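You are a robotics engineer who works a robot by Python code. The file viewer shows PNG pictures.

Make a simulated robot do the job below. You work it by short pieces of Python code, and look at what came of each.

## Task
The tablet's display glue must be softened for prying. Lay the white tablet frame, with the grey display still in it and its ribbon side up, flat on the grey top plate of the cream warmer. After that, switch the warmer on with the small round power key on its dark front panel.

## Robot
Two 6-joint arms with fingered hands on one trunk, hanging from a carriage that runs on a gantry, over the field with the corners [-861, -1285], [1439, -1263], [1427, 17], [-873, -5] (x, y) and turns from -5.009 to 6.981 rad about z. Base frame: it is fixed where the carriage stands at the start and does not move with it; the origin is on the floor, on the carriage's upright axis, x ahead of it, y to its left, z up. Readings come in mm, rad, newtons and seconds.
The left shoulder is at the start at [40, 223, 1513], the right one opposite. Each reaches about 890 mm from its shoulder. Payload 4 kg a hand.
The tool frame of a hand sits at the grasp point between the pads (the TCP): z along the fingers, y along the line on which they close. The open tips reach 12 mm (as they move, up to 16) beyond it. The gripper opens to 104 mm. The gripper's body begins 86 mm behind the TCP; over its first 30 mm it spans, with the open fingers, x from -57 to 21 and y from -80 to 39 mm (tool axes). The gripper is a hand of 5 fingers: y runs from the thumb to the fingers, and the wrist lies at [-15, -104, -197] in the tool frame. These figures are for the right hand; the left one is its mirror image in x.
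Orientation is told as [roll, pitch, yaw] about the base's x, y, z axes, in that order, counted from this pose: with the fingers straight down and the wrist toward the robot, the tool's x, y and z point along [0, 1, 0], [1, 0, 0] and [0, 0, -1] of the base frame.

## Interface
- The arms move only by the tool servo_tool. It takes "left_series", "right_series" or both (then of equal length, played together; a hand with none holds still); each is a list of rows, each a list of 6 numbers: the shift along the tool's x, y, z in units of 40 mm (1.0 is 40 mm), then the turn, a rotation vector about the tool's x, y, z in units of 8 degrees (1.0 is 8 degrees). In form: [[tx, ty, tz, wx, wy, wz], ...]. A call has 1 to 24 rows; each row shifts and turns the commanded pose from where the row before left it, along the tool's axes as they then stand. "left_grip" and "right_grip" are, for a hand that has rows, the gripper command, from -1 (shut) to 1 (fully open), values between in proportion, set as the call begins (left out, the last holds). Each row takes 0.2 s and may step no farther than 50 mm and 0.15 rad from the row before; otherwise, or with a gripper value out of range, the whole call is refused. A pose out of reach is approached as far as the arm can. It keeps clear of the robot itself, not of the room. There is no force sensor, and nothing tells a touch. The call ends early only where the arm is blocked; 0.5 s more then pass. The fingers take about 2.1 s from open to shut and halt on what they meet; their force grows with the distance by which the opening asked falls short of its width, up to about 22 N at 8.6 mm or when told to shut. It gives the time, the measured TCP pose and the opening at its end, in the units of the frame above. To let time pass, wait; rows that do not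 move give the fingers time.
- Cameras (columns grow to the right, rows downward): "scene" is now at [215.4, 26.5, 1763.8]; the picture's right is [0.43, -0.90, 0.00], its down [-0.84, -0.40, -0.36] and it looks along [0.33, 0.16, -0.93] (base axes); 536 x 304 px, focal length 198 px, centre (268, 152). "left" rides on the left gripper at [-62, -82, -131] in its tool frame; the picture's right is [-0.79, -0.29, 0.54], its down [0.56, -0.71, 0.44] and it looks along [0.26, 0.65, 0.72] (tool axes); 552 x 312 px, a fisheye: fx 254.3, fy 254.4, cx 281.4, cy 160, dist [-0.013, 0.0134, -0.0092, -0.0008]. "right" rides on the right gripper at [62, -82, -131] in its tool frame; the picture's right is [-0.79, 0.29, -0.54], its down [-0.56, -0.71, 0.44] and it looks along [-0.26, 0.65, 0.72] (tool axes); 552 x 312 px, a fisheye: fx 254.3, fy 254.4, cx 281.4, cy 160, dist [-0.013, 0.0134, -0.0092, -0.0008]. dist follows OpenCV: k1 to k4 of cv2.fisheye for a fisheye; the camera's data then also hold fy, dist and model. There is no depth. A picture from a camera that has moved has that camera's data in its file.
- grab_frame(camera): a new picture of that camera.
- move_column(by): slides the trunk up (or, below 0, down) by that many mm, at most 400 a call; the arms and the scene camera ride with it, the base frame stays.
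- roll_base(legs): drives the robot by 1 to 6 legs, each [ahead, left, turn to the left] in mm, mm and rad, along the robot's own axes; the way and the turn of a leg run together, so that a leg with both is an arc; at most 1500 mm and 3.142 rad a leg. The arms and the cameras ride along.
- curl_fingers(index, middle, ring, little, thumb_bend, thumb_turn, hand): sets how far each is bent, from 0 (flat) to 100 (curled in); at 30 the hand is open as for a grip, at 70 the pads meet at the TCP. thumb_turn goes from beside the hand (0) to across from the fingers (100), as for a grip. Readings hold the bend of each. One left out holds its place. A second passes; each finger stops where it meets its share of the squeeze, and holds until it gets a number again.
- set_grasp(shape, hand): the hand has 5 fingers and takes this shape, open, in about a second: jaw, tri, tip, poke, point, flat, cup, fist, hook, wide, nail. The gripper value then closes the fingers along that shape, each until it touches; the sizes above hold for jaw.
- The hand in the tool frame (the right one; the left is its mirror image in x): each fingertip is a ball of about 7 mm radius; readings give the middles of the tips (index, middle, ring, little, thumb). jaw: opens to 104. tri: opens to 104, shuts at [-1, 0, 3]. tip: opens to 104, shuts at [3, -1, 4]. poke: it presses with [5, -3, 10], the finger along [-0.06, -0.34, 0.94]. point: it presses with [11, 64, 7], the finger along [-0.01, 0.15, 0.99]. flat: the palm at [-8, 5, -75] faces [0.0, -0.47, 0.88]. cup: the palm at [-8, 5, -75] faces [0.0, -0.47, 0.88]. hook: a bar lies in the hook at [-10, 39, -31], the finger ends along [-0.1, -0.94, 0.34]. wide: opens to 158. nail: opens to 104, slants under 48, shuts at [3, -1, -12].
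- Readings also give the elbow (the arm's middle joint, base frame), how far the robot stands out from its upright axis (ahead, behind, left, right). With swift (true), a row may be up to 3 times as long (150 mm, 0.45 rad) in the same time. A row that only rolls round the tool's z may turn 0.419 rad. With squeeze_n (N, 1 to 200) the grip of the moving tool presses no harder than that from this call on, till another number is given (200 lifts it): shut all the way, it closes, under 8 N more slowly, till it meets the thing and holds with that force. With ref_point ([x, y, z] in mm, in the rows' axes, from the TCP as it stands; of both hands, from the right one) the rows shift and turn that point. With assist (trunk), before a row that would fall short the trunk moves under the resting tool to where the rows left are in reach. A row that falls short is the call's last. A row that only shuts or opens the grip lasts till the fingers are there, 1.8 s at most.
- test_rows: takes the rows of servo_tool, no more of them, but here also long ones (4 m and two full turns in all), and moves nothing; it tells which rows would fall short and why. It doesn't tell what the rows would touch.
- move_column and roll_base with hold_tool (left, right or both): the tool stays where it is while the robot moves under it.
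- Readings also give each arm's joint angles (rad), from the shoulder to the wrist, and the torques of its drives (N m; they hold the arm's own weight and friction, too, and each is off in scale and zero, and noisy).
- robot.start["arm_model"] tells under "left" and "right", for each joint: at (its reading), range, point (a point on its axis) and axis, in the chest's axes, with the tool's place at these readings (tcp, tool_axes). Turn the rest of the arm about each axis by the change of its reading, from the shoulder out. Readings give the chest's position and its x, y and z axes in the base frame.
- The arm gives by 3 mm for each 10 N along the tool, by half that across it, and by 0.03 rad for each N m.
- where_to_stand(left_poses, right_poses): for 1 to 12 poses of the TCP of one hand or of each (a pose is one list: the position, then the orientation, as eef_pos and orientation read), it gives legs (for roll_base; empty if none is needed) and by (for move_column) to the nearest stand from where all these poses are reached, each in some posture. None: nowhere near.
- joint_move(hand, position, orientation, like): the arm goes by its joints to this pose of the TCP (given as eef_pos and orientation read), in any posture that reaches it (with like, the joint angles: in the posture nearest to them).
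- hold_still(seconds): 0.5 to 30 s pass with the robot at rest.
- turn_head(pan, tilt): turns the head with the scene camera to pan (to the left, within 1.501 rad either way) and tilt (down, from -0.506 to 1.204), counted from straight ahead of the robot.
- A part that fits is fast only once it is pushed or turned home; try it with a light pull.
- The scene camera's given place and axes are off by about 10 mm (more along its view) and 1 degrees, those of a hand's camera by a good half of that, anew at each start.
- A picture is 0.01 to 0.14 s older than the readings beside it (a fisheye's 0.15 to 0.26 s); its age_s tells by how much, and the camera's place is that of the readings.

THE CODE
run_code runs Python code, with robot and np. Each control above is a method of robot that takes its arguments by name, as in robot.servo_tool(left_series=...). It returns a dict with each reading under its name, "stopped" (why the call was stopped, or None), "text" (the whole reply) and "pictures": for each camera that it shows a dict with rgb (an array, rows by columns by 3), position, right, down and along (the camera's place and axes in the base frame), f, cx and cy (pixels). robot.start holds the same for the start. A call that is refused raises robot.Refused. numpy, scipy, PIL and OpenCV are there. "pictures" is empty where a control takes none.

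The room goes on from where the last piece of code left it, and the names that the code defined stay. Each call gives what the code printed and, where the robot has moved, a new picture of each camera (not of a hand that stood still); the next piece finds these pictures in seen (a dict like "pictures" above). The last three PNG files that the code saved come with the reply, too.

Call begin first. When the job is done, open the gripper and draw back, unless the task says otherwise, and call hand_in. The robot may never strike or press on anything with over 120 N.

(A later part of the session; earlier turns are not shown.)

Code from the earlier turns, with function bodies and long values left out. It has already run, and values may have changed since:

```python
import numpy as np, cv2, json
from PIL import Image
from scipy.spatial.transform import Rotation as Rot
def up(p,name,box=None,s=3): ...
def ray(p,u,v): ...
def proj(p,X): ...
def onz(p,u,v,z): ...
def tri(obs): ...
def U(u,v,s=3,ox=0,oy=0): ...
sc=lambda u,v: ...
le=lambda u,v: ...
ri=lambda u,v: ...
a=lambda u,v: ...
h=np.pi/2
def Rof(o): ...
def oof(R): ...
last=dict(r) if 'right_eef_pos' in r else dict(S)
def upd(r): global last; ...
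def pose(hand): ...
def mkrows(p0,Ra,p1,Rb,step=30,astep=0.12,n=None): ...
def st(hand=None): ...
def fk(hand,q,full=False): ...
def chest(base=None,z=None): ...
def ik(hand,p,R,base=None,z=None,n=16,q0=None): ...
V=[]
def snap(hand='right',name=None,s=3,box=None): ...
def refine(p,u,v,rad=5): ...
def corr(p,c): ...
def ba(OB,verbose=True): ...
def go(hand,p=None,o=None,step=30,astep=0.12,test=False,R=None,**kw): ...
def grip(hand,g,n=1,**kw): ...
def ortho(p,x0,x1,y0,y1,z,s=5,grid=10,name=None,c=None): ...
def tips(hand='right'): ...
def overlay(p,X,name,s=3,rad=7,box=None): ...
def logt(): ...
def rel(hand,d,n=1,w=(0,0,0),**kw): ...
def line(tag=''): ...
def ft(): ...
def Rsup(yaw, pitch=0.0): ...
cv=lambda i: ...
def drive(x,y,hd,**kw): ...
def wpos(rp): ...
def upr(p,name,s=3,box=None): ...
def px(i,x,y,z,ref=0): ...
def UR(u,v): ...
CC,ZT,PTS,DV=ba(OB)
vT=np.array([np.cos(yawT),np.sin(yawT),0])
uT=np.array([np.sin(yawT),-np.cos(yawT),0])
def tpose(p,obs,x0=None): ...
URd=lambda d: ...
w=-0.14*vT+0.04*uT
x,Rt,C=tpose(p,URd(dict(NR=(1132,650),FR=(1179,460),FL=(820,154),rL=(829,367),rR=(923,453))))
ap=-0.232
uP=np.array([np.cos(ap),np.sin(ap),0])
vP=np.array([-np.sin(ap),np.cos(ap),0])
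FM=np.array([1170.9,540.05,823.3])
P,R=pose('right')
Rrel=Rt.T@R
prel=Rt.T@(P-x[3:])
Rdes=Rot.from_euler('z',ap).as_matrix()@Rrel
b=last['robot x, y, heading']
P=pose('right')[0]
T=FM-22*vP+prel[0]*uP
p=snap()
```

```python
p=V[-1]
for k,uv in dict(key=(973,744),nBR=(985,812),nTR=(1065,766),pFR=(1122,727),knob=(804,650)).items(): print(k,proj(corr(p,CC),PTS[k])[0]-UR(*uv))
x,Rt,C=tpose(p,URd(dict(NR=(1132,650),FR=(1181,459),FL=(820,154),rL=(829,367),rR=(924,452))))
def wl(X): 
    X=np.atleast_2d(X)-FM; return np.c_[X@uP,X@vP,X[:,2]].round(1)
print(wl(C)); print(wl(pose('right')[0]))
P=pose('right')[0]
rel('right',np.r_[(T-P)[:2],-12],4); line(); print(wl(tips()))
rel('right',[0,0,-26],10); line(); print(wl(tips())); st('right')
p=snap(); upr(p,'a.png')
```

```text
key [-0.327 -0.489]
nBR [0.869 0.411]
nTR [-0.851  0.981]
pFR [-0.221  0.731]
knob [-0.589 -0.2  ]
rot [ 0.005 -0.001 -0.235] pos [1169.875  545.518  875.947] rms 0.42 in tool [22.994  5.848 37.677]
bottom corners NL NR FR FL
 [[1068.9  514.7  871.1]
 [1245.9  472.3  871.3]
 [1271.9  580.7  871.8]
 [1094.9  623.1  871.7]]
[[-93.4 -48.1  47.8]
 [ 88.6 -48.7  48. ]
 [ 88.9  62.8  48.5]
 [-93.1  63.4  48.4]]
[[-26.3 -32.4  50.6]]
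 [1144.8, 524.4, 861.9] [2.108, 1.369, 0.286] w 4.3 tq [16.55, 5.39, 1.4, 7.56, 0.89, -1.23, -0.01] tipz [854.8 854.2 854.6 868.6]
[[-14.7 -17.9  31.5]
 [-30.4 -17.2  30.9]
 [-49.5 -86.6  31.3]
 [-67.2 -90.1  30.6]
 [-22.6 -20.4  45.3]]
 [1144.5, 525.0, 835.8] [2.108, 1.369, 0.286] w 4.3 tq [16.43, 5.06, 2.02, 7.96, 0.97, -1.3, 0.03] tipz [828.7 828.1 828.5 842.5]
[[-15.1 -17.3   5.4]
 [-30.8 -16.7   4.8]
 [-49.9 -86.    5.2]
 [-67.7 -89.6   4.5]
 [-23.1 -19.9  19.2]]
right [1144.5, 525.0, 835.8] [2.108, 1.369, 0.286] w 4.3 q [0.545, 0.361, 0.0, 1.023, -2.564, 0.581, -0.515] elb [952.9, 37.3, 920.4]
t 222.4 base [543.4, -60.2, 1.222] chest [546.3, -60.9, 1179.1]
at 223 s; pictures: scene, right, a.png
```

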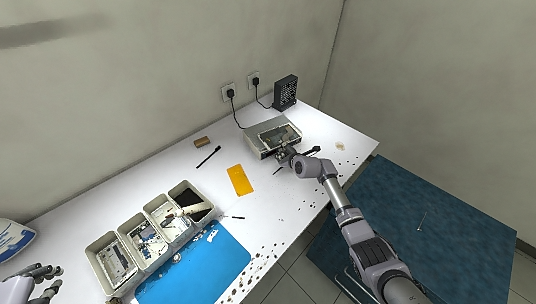

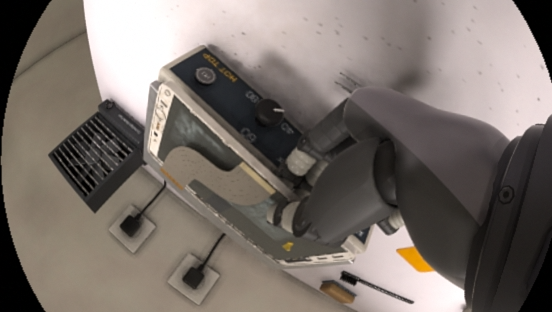

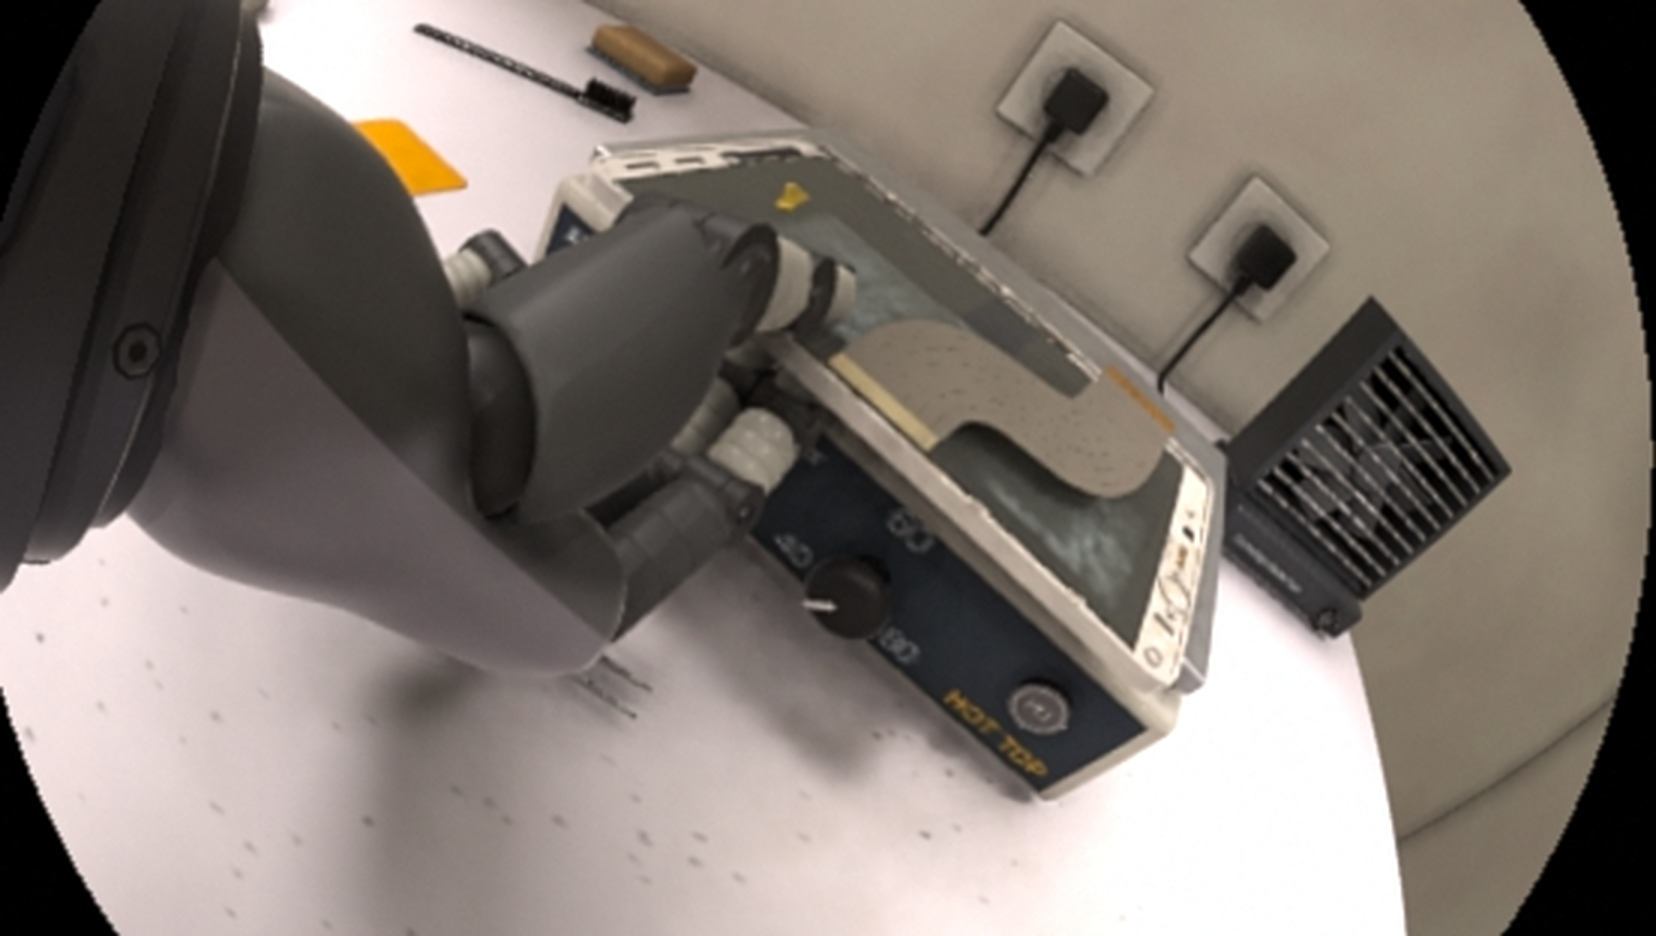

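```python
ref=V[-1]
def flow(a,b,pts):
    ga=cv2.cvtColor(a['rgb'],cv2.COLOR_RGB2GRAY); gb=cv2.cvtColor(b['rgb'],cv2.COLOR_RGB2GRAY)
    p0=np.array(pts,np.float32).reshape(-1,1,2)
    p1,s,e=cv2.calcOpticalFlowPyrLK(ga,gb,p0,None,winSize=(11,11),maxLevel=1)
    return (p1-p0).reshape(-1,2).round(2).tolist()
FP=[UR(790,195),UR(1112,378),UR(1188,533),UR(1152,657),UR(925,440)]
rel('right',[0,0,-6],4); line()
for i in range(4):
    rel('right',[0,0,-1.5],2); p=snap(); line(); fl=flow(ref,p,FP); print('   ',fl)
    if max(abs(fl[1][0]),abs(fl[1][1]),abs(fl[0][1]))>1.0: break
upr(p,'a.png')
```

```text
[1144.2, 525.4, 830.4] [2.108, 1.369, 0.286] w 4.3 tq [16.23, 5.56, 1.7, 7.82, 1.04, -1.22, -0.04] tipz [823.3 822.7 823.1 837.1]
 [1143.9, 524.8, 829.2] [2.107, 1.369, 0.285] w 4.3 tq [16.78, 5.46, 2.2, 7.69, 1.08, -1.29, 0.02] tipz [822.1 821.5 822.  835.9]
    [[-0.019999999552965164, 0.019999999552965164], [0.9800000190734863, 0.8199999928474426], [-0.0, 0.05000000074505806], [-0.17000000178813934, 0.10999999940395355], [0.2199999988079071, 0.09000000357627869]]
 [1144.0, 523.3, 828.0] [2.105, 1.37, 0.285] w 4.3 tq [16.08, 5.55, 1.74, 8.04, 1.06, -1.25, -0.11] tipz [820.9 820.3 820.8 834.7]
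    [[-0.05999999865889549, 0.029999999329447746], [0.25999999046325684, 0.18000000715255737], [0.03999999910593033, -0.11999999731779099], [-0.009999999776482582, 0.03999999910593033], [0.17000000178813934, 0.05000000074505806]]
 [1144.6, 524.9, 826.2] [2.112, 1.37, 0.288] w 4.2 tq [15.16, 4.53, 1.98, 7.06, 0.9, -1.06, -0.11] tipz [819.1 818.6 819.  832.9]
    [[-0.5699999928474426, 1.3300000429153442], [-0.7900000214576721, 1.3600000143051147], [-0.4399999976158142, 0.5400000214576721], [1.2699999809265137, -0.7799999713897705], [0.9700000286102295, -0.550000011920929]]
at 228 s; pictures: scene, right, a.png
```

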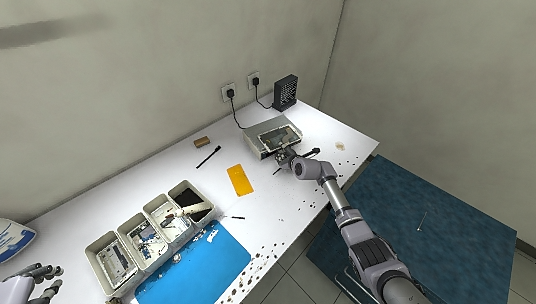

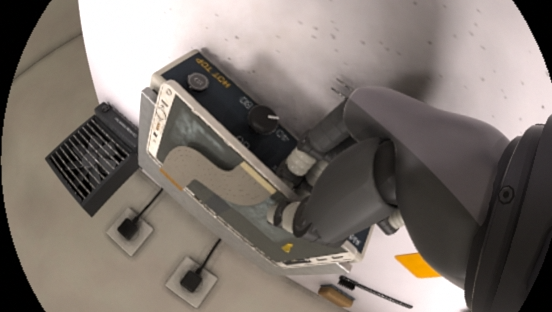

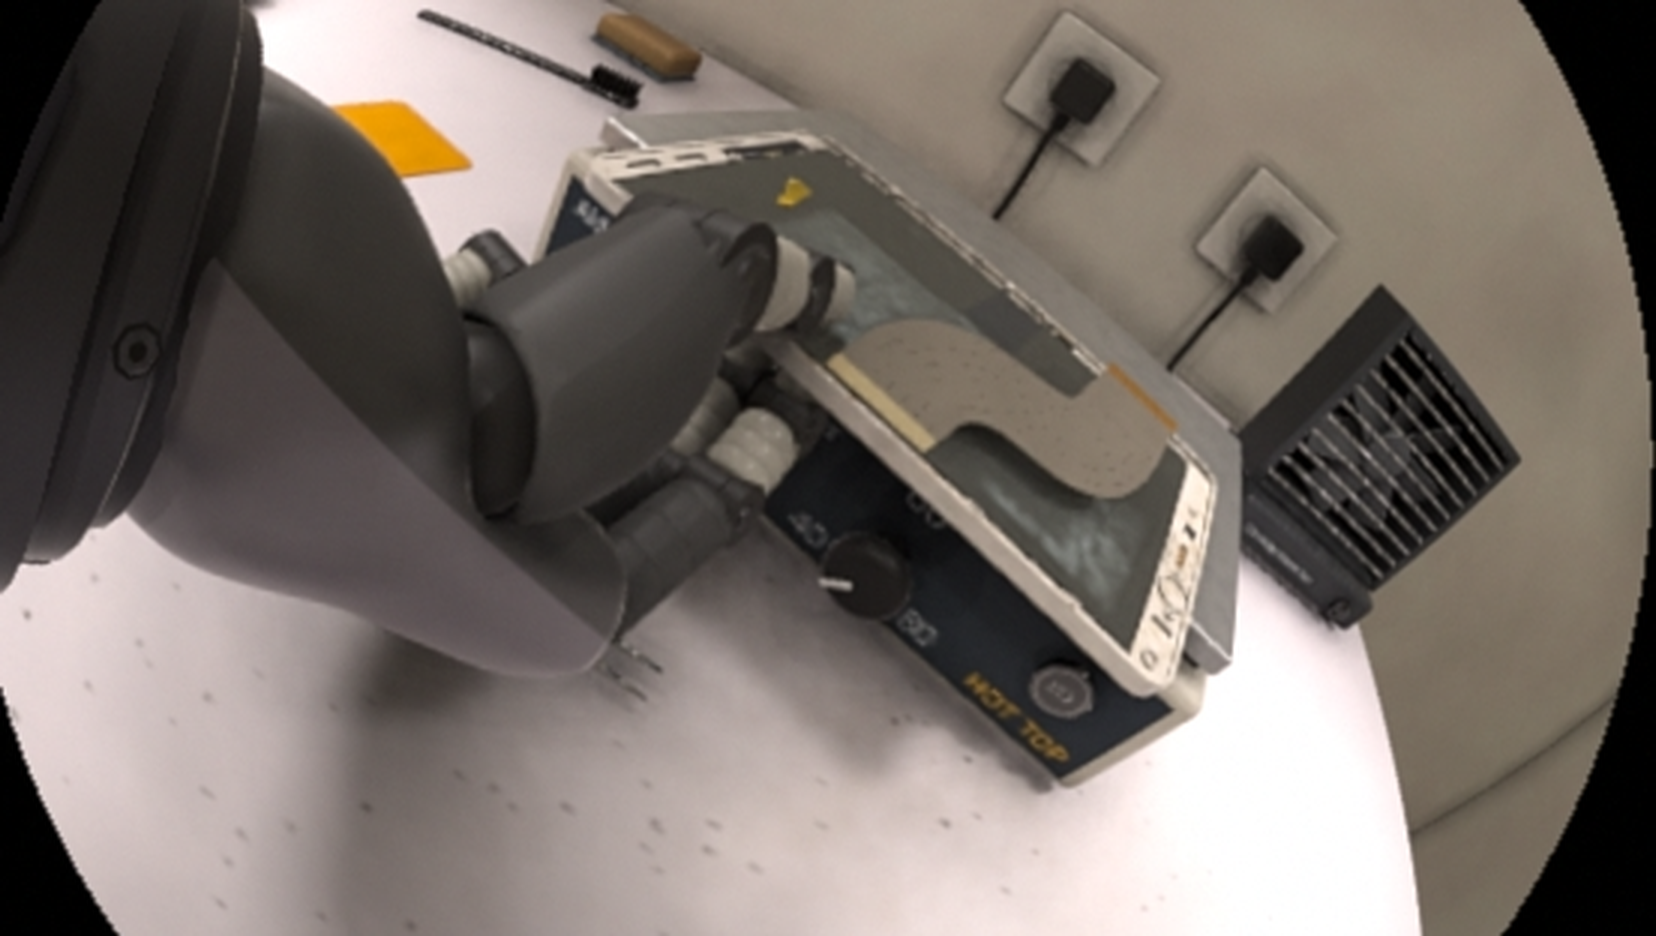

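```python
rel('right',[0,0,0.6]-1.0*vP)
grip('right',-0.8); upd(robot.hold_still(seconds=0.7)); line(); ft(); print(wl(tips()))
grip('right',-0.65); upd(robot.hold_still(seconds=1)); line(); ft(); print(wl(tips()))
p=snap(); upr(p,'a.png')
```

```text
[1144.0, 521.7, 825.9] [2.112, 1.369, 0.288] w 9.6 tq [15.13, 5.48, 0.97, 7.01, 0.9, -0.86, 0.08] tipz [817.4 815.7 818.6 837.3]
   tips [[6.4, 10.1, 2.6], [-9.5, 9.0, 2.8], [-26.7, -4.2, -66.0], [-44.2, -6.9, -69.8], [0.1, -11.4, 2.0]] [69.0, 69.0, 100.0, 100.0, 66.0, 100.0]
[[-13.9 -20.6  -5.9]
 [-29.7 -20.1  -7.6]
 [-49.8 -89.3  -4.7]
 [-67.5 -92.8  -5.4]
 [-23.8 -23.2  14. ]]
 [1144.0, 521.7, 825.9] [2.112, 1.369, 0.288] w 18.4 tq [15.49, 5.29, 2.23, 7.45, 0.84, -0.89, -0.04] tipz [811.1 808.4 822.  843.4]
   tips [[6.9, 16.7, 3.4], [-10.3, 16.3, 2.4], [-25.9, -6.5, -55.9], [-41.9, -9.8, -61.7], [0.0, -17.5, 3.3]] [63.0, 64.0, 95.0, 96.0, 63.0, 100.0]
[[-12.2 -19.2 -12.2]
 [-29.2 -19.7 -14.9]
 [-49.3 -79.5  -1.3]
 [-65.7 -85.1  -1.4]
 [-25.  -22.5  20.1]]
at 232 s; pictures: scene, right, a.png
```

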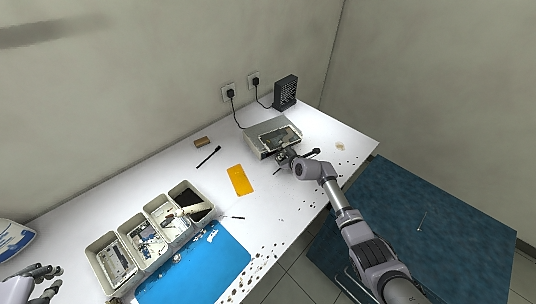

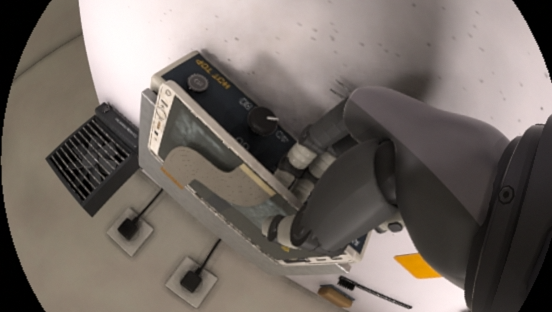

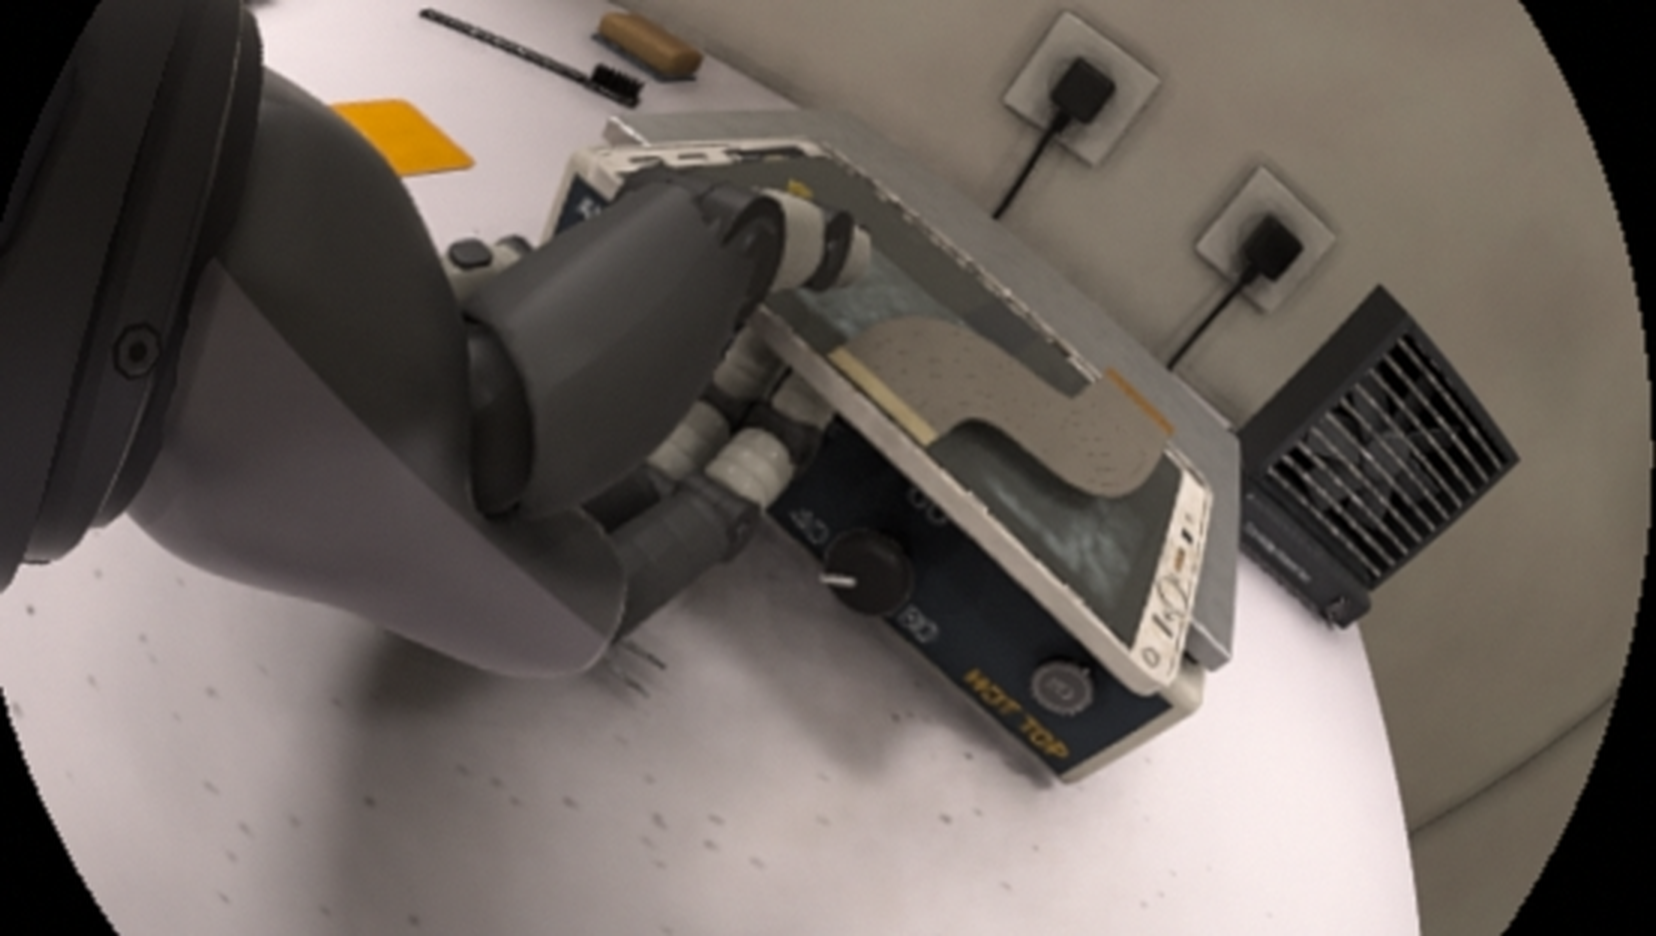

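```python
rel('right',-50*vP+[0,0,1],10); line()
rel('right',-30*vP+[0,0,60],4); line()
p=snap(); upr(p,'a.png'); iP=len(V)-1
r=upd(robot.move_column(by=170)); 
b=last['robot x, y, heading']; drive(b[0]-40,b[1]-250,b[2]); st()
yawP=h+ap
for base,z in (([840,-40,yawP],1250),([840,-20,yawP],1330),([800,-20,yawP],1280)):
    for P_,pit in ((FM-90*vP+[0,0,-12],-0.3),(FM-35*vP+[0,0,-12],-0.3)):
        print(base,z,ik('right',P_,Rof([0,pit,yawP]),base,z,q0=[0,0.05,0,1.6,0,-0.8,0]))
```

```text
[1132.4, 474.4, 827.6] [2.109, 1.369, 0.286] w 18.4 tq [13.37, 6.7, 1.01, 6.6, 0.95, -0.77, -0.05] tipz [812.8 810.1 823.8 845.1]
 [1126.3, 444.9, 886.8] [2.108, 1.371, 0.284] w 18.4 tq [11.88, 7.99, 1.67, 6.35, 0.82, -0.92, 0.04] tipz [872.  869.3 883.1 904.3]
left [366.5, 265.0, 1108.0] [0.001, -0.55, 1.222] w 3.5 q [-0.087, 0.459, 0.0, 2.381, 0.147, -1.073, 0.372] elb [169.9, -143.9, 1039.8]
right [1085.8, 194.3, 1057.4] [2.109, 1.367, 0.29] w 18.4 q [0.311, 0.543, 0.0, 1.522, -2.592, 0.799, -0.216] elb [938.5, -296.3, 1077.7]
t 241.0 base [506.6, -311.0, 1.223] chest [506.7, -311.9, 1349.5]
[840, -40, 1.3387963267948966] 1250 [array([ 0.058, -0.268,  0.   ,  1.783, -0.217, -0.889, -0.072])]
[840, -40, 1.3387963267948966] 1250 [array([ 0.212, -0.223,  0.   ,  1.586, -0.22 , -0.852, -0.004])]
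[840, -20, 1.3387963267948966] 1330 [array([-0.018, -0.214,  0.   ,  1.608, -0.204, -0.644, -0.013])]
[840, -20, 1.3387963267948966] 1330 [array([ 0.143, -0.184,  0.   ,  1.415, -0.222, -0.615,  0.049])]
[800, -20, 1.3387963267948966] 1280 [array([ 0.013, -0.121,  0.   ,  1.758, -0.098, -0.824, -0.03 ])]
[800, -20, 1.3387963267948966] 1280 [array([ 0.17 , -0.102,  0.   ,  1.566, -0.103, -0.79 ,  0.001])]
at 241 s; pictures: scene, right, left, a.png
```

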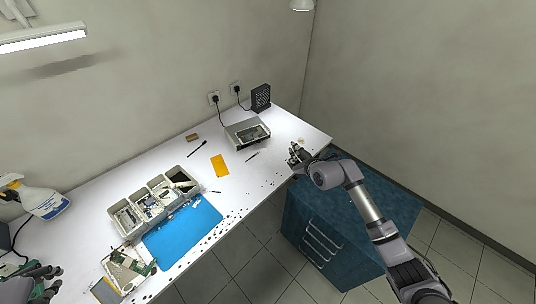

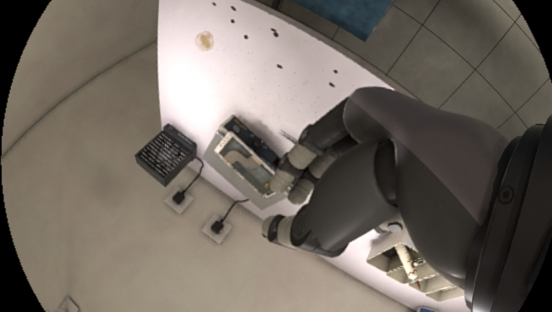

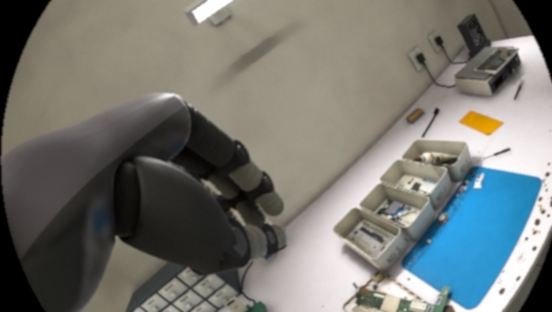

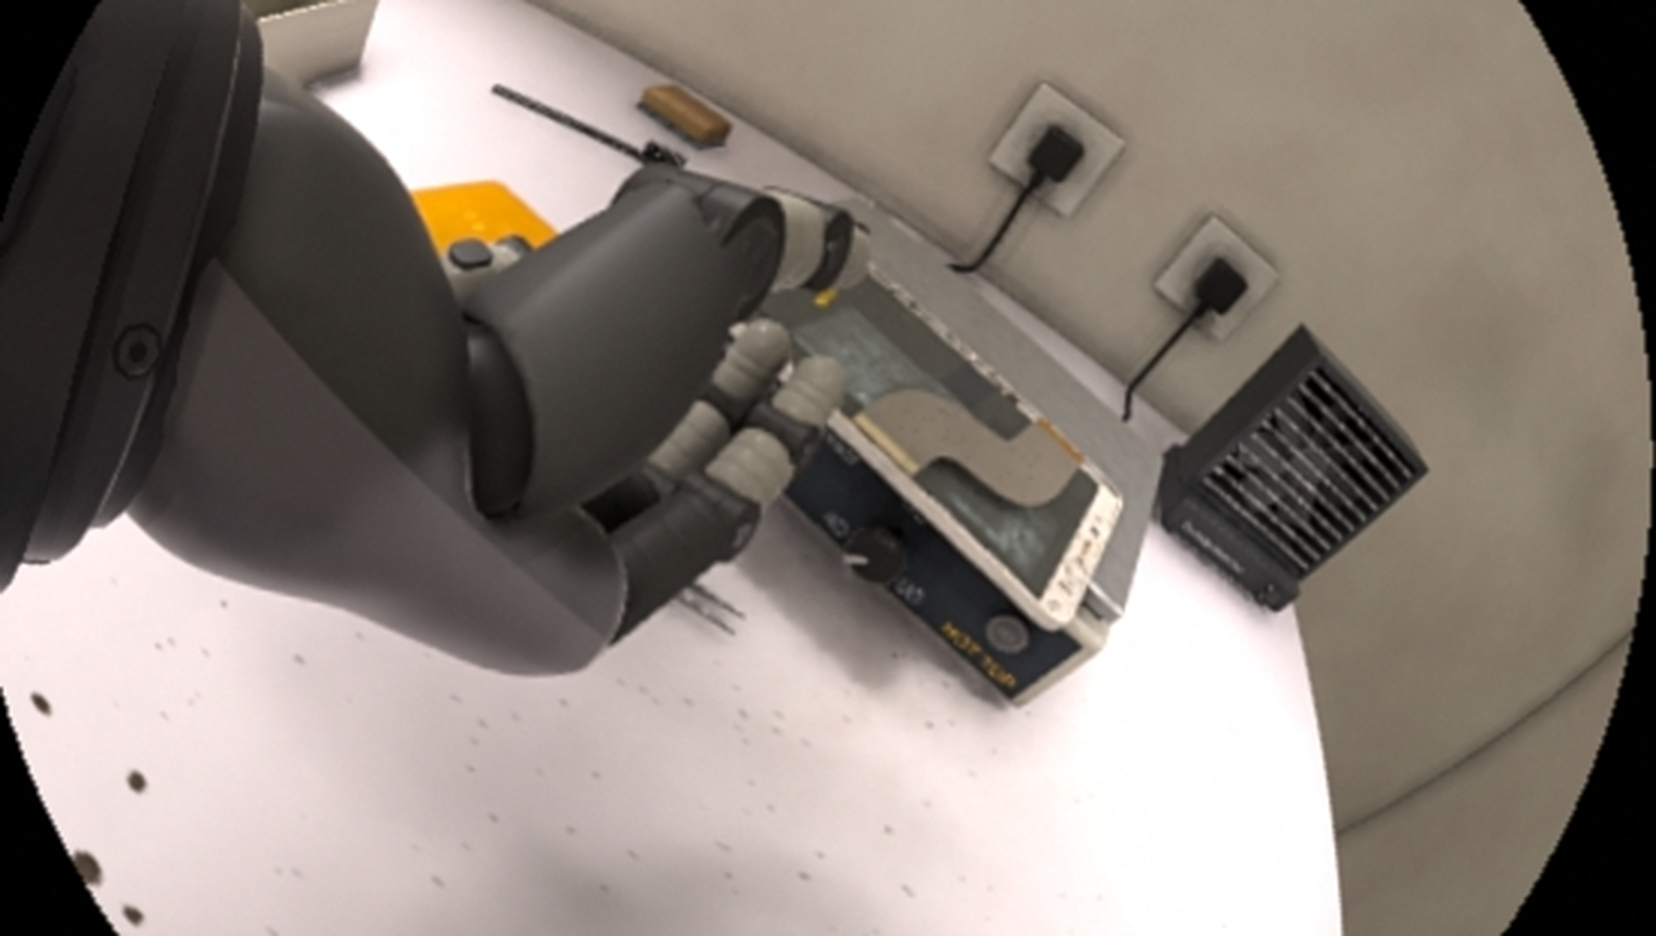

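```python
hd=last['robot x, y, heading'][2]
r=upd(robot.joint_move(hand='right',position=wpos([500,-290,-380]).tolist(),orientation=[0,-0.3,hd],like=[-0.05,0.1,0,1.95,0,-0.95,0])); st('right')
grip('right',1.0); ft()
drive(785,-60,yawP); r=upd(robot.move_column(by=-70)); st()
go('right',FM-100*vP+45*uP+[0,0,60],[0,-0.2,yawP]); st('right')
def orthoW(p,z,u0=-130,u1=130,v0=-70,v1=170,s=4,name=None):
    q=corr(p,CC); us=np.arange(u0,u1,1/s); vs=np.arange(v1,v0,-1/s); Uu,Vv=np.meshgrid(us,vs)
    X=FM+Uu.ravel()[:,None]*uP+Vv.ravel()[:,None]*vP; X[:,2]=z
    uv=proj(q,X).reshape(*Uu.shape,2).astype(np.float32); im=cv2.remap(p['rgb'],uv[...,0],uv[...,1],cv2.INTER_CUBIC)
    for a in range(u0,u1,10):
        for b in range(v0,v1,10): cv2.circle(im,(int((a-u0)*s),int((v1-b)*s)),1,(255,0,0),-1)
        if a%20==0: cv2.putText(im,str(a),(int((a-u0)*s)-12,12),0,0.4,(255,0,0),1)
    for b in range(v0,v1,10): cv2.putText(im,str(b),(0,int((v1-b)*s)+4),0,0.4,(255,0,0),1)
    Image.fromarray(im).save(name)
p=snap(name='a.png'); orthoW(p,827.8,name='b.png'); print(wl(tips()))
```

```text
right [949.4, 59.0, 969.8] [0.004, -0.301, 1.22] w 18.4 q [-0.051, 0.093, 0.0, 2.115, 0.056, -1.115, 0.059] elb [766.3, -347.3, 1005.5]
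t 244.9 base [506.5, -311.4, 1.223] chest [506.7, -312.1, 1349.4]
   tips [[11.1, 57.5, 2.4], [-10.1, 59.0, 4.5], [-25.9, -6.5, -55.9], [-41.9, -9.8, -61.7], [-0.6, -60.1, 0.9]] [30.0, 30.0, 95.0, 96.0, 34.0, 98.0]
left [577.4, 497.0, 1038.7] [-0.001, -0.552, 1.339] w 3.5 q [-0.086, 0.463, 0.0, 2.382, 0.148, -1.077, 0.374] elb [431.4, 69.1, 970.4]
right [1182.9, 363.9, 900.2] [0.004, -0.302, 1.336] w 98.6 q [-0.051, 0.094, 0.0, 2.115, 0.056, -1.117, 0.059] elb [1048.2, -66.1, 935.5]
t 254.8 base [788.9, -57.8, 1.346] chest [785.9, -58.5, 1280.2]
right [1191.9, 430.3, 882.5] [0.003, -0.195, 1.34] w 98.6 q [0.192, 0.044, 0.0, 1.829, 0.037, -1.182, 0.014] elb [1049.1, 20.5, 947.1]
t 255.8 base [788.9, -57.8, 1.346] chest [786.1, -58.5, 1280.2]
[[  34.5  -45.1   68. ]
 [  55.7  -43.2   66.2]
 [  71.8 -119.1  112.7]
 [  87.8 -123.5  117.7]
 [  45.3 -160.8   45.1]]
at 256 s; pictures: scene, right, left, a.png, b.png
```

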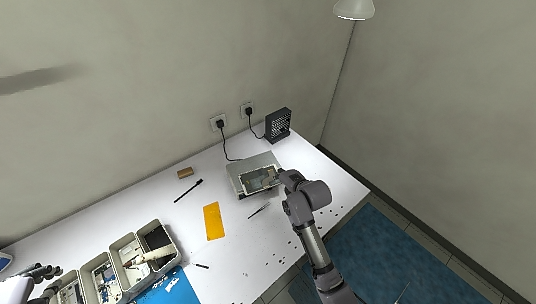

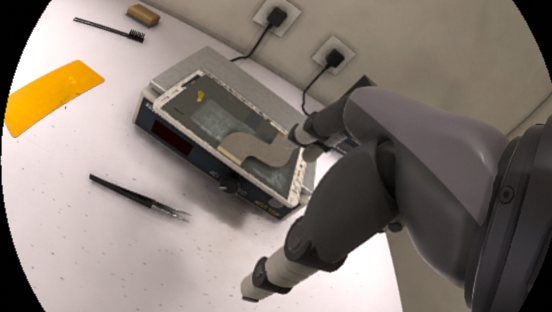

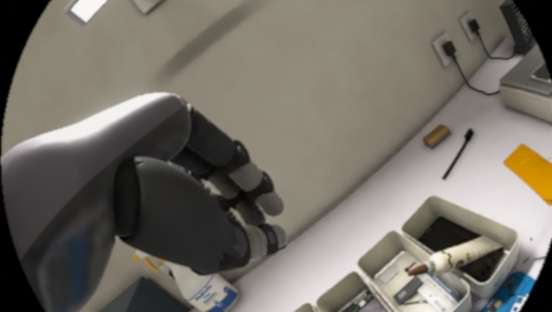

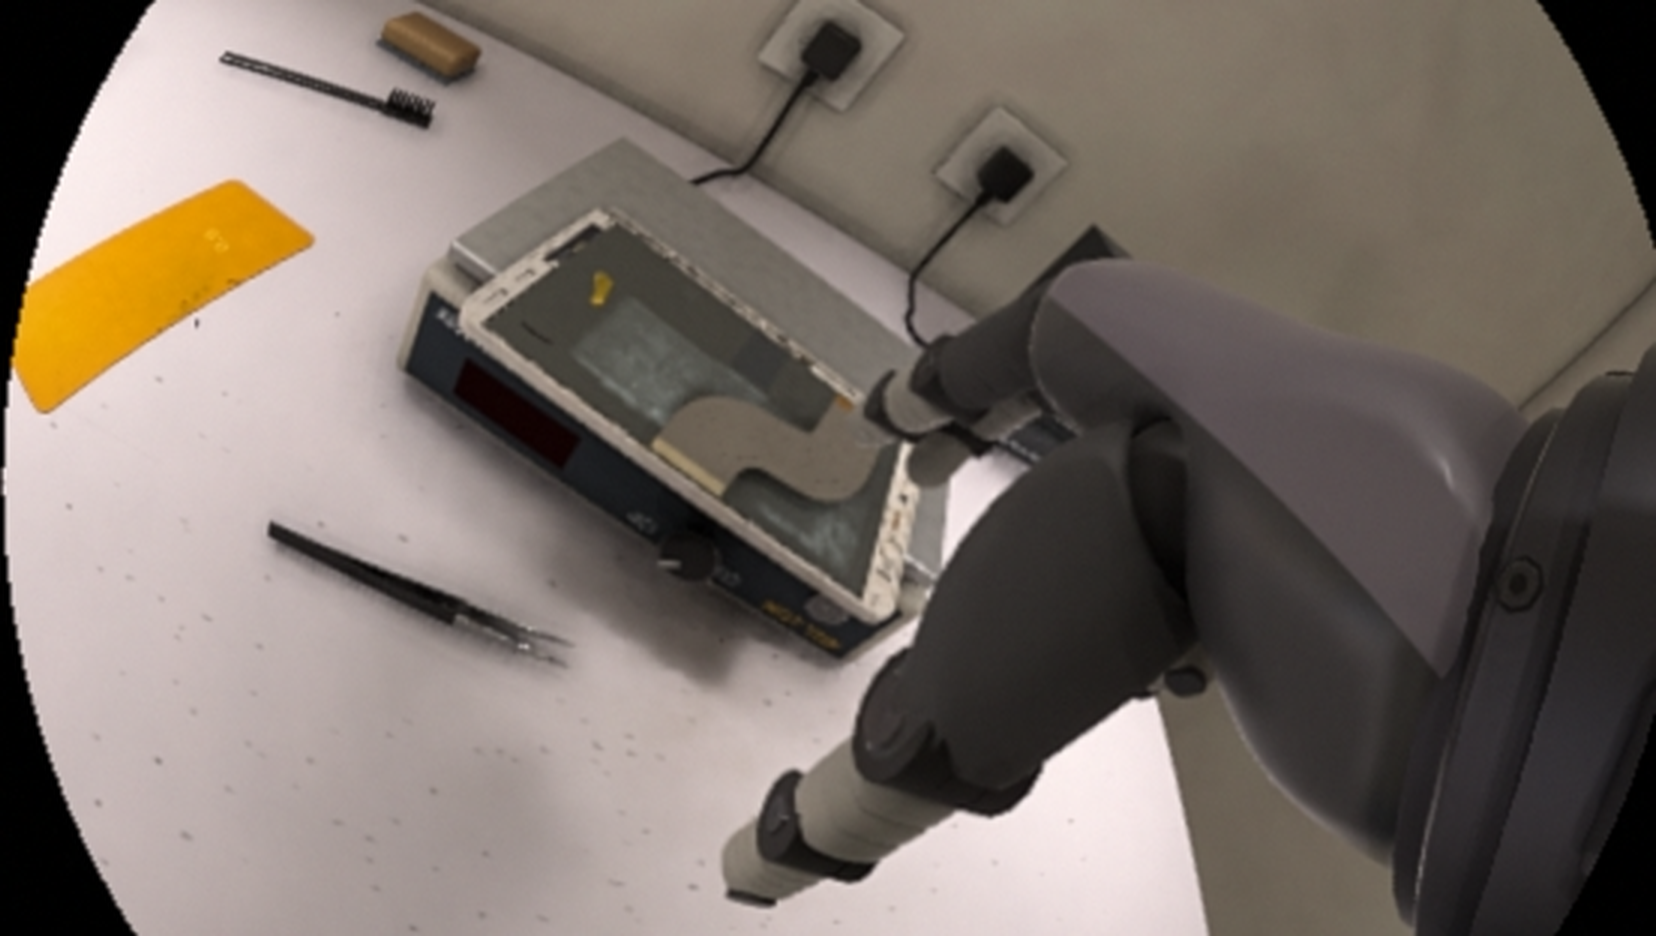

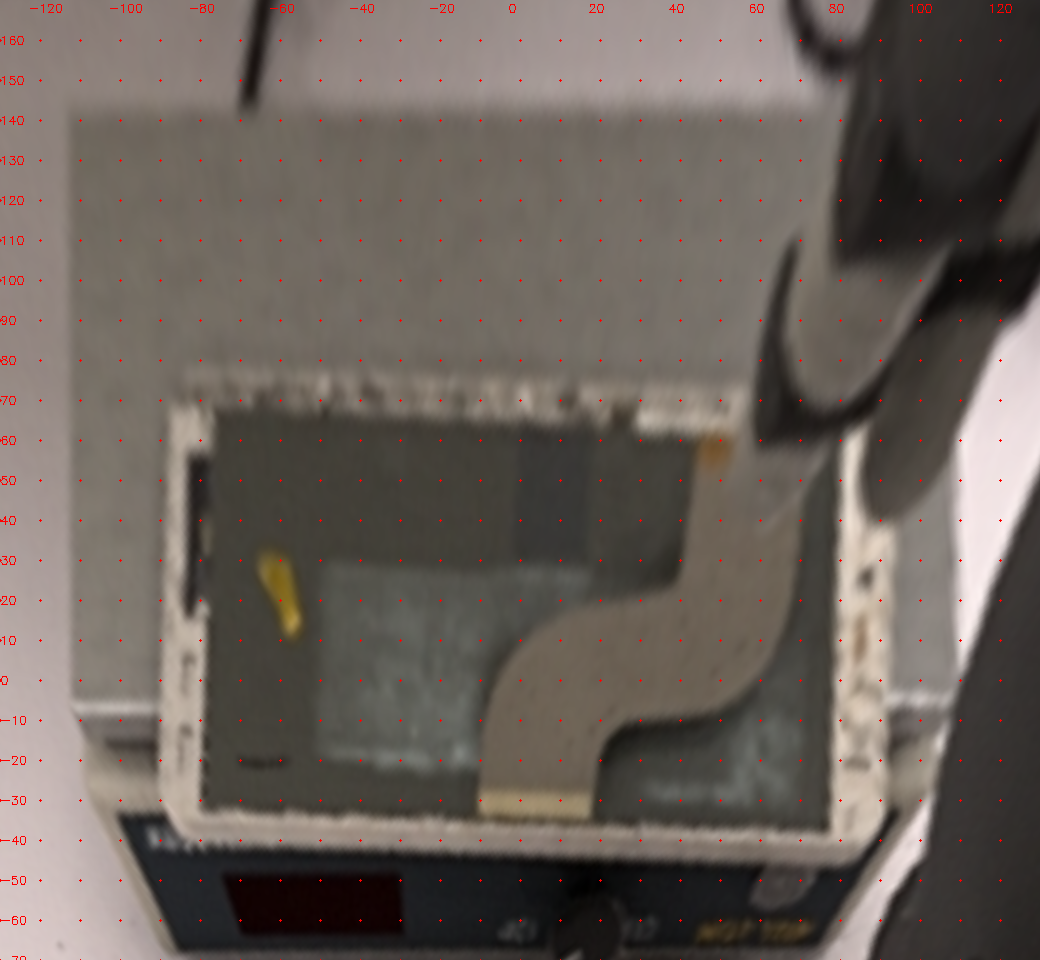

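```python
Rpush=Rof([0,-0.25,yawP]); TIPM=np.array([0.5,58.3,3.4])
def W(u,v,z): return FM+u*uP+v*vP+[0,0,z-FM[2]]
def tipgo(u,v,z,R,tip,**kw): return go('right',W(u,v,z)-R@tip,R=R,**kw)
tipgo(1,-65,870,Rpush,TIPM); tipgo(1,-58,826.5,Rpush,TIPM,step=12); line(); print(wl(tips()))
m=wl(tips())[:2].mean(0)
rel('right',(1-m[0])*uP+(-11.5-m[1])*vP+[0,0,3.0-m[2]],16); line(); print(wl(tips()))
p=snap(name='a.png'); orthoW(p,827.8,name='b.png')
```

```text
[1145.7, 425.7, 814.6] [-0.003, -0.249, 1.34] w 98.6 tq [8.05, -1.2, 1.22, 7.25, -0.94, 1.12, 0.12] tipz [826.4 824.8 867.2 797.4]
[[  -9.4  -60.8    3.1]
 [  11.8  -58.8    1.5]
 [  27.5 -137.1   43.9]
 [  43.5 -141.8   48.8]
 [   1.4 -175.   -25.9]]
 [1156.0, 472.2, 815.7] [-0.003, -0.249, 1.34] w 98.5 tq [11.73, -1.06, 1.84, 7.11, -0.97, 0.99, 0.05] tipz [827.5 825.9 868.3 799.5]
[[ -10.1  -13.1    4.2]
 [  11.1  -11.2    2.6]
 [  26.9  -89.5   45. ]
 [  42.8  -94.1   49.9]
 [   0.6 -126.9  -23.8]]
at 262 s; pictures: scene, right, a.png, b.png
```

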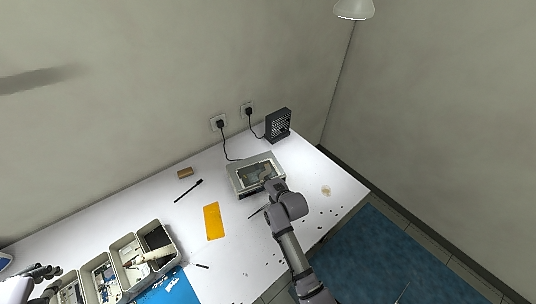

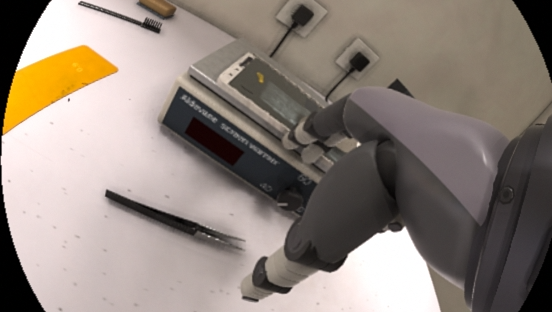

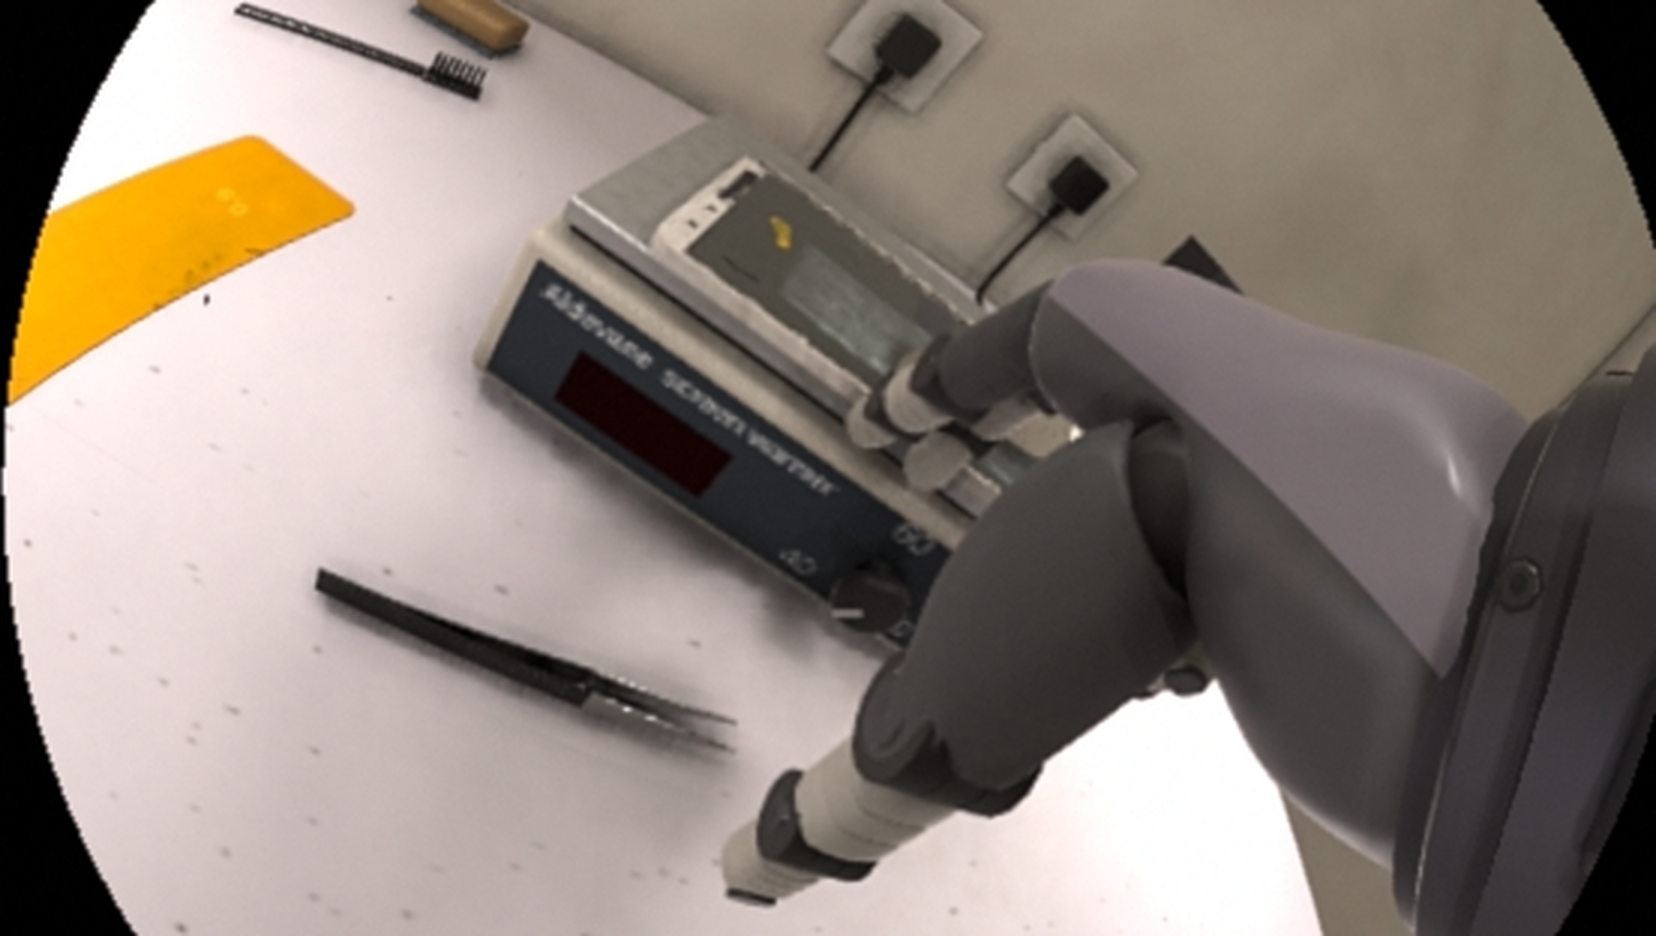

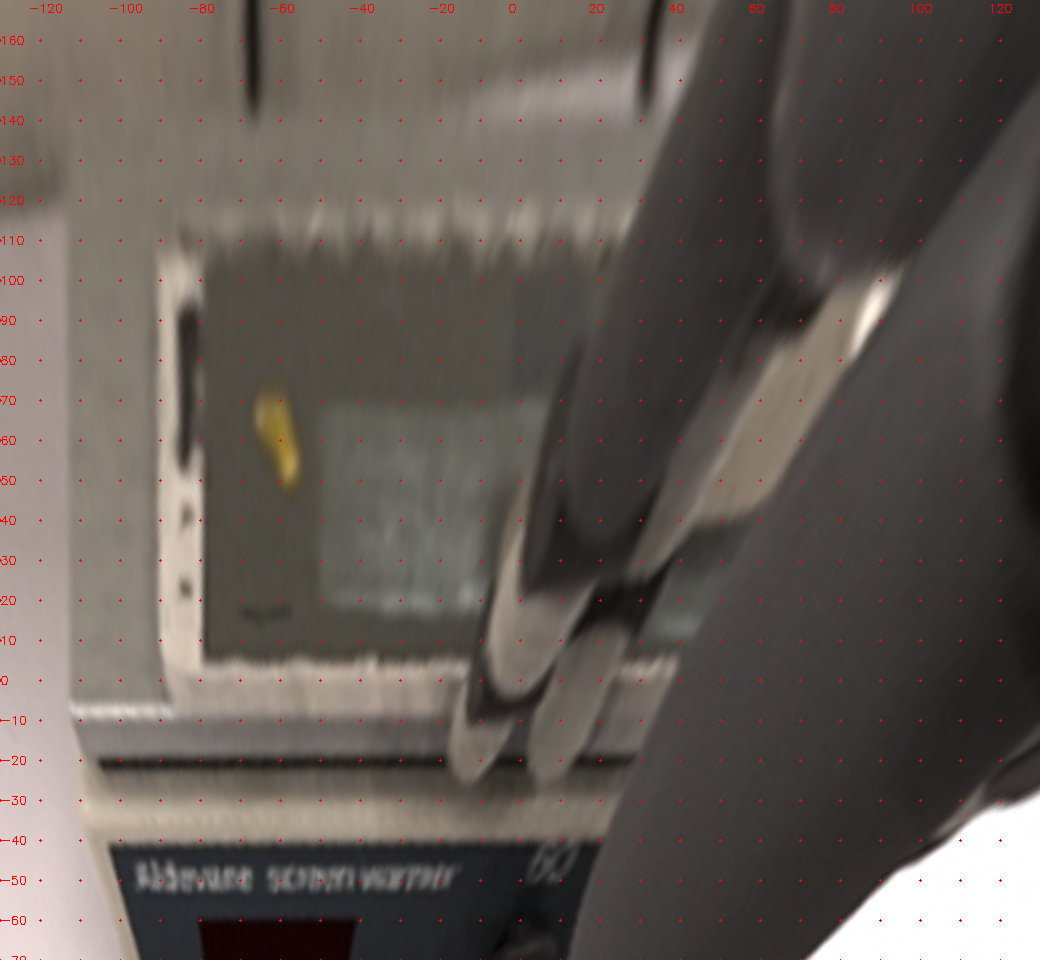

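```python
rel('right',-2*vP); rel('right',[0,0,5.0],2); line(); print(wl(tips())[:2])
rel('right',12*vP,6); line(); print(wl(tips())[:2])
rel('right',12*vP,6); line(); print(wl(tips())[:2])
p=snap(name='a.png'); orthoW(p,827.8,name='b.png')
```

```text
[1156.3, 470.8, 820.1] [-0.003, -0.249, 1.34] w 98.5 tq [11.53, -2.02, 1.57, 7.95, -0.97, 0.89, 0.06] tipz [831.9 831.1 872.7 803.9]
[[ -9.4 -14.4   8.6]
 [ 12.  -12.3   7.8]]
 [1157.7, 481.3, 821.0] [-0.001, -0.249, 1.34] w 98.6 tq [12.17, -1.39, 1.88, 7.49, -1.04, 1.03, 0.08] tipz [832.8 831.2 873.6 804.8]
[[-10.5  -3.9   9.5]
 [ 10.4  -3.    7.9]]
 [1161.1, 492.8, 820.6] [-0.003, -0.249, 1.34] w 98.5 tq [12.53, -1.47, 1.61, 7.43, -1.07, 1.04, 0.1] tipz [832.4 831.9 873.2 804.4]
[[-9.8  8.1  9.1]
 [11.1  9.9  8.6]]
at 268 s; pictures: scene, right, a.png, b.png
```

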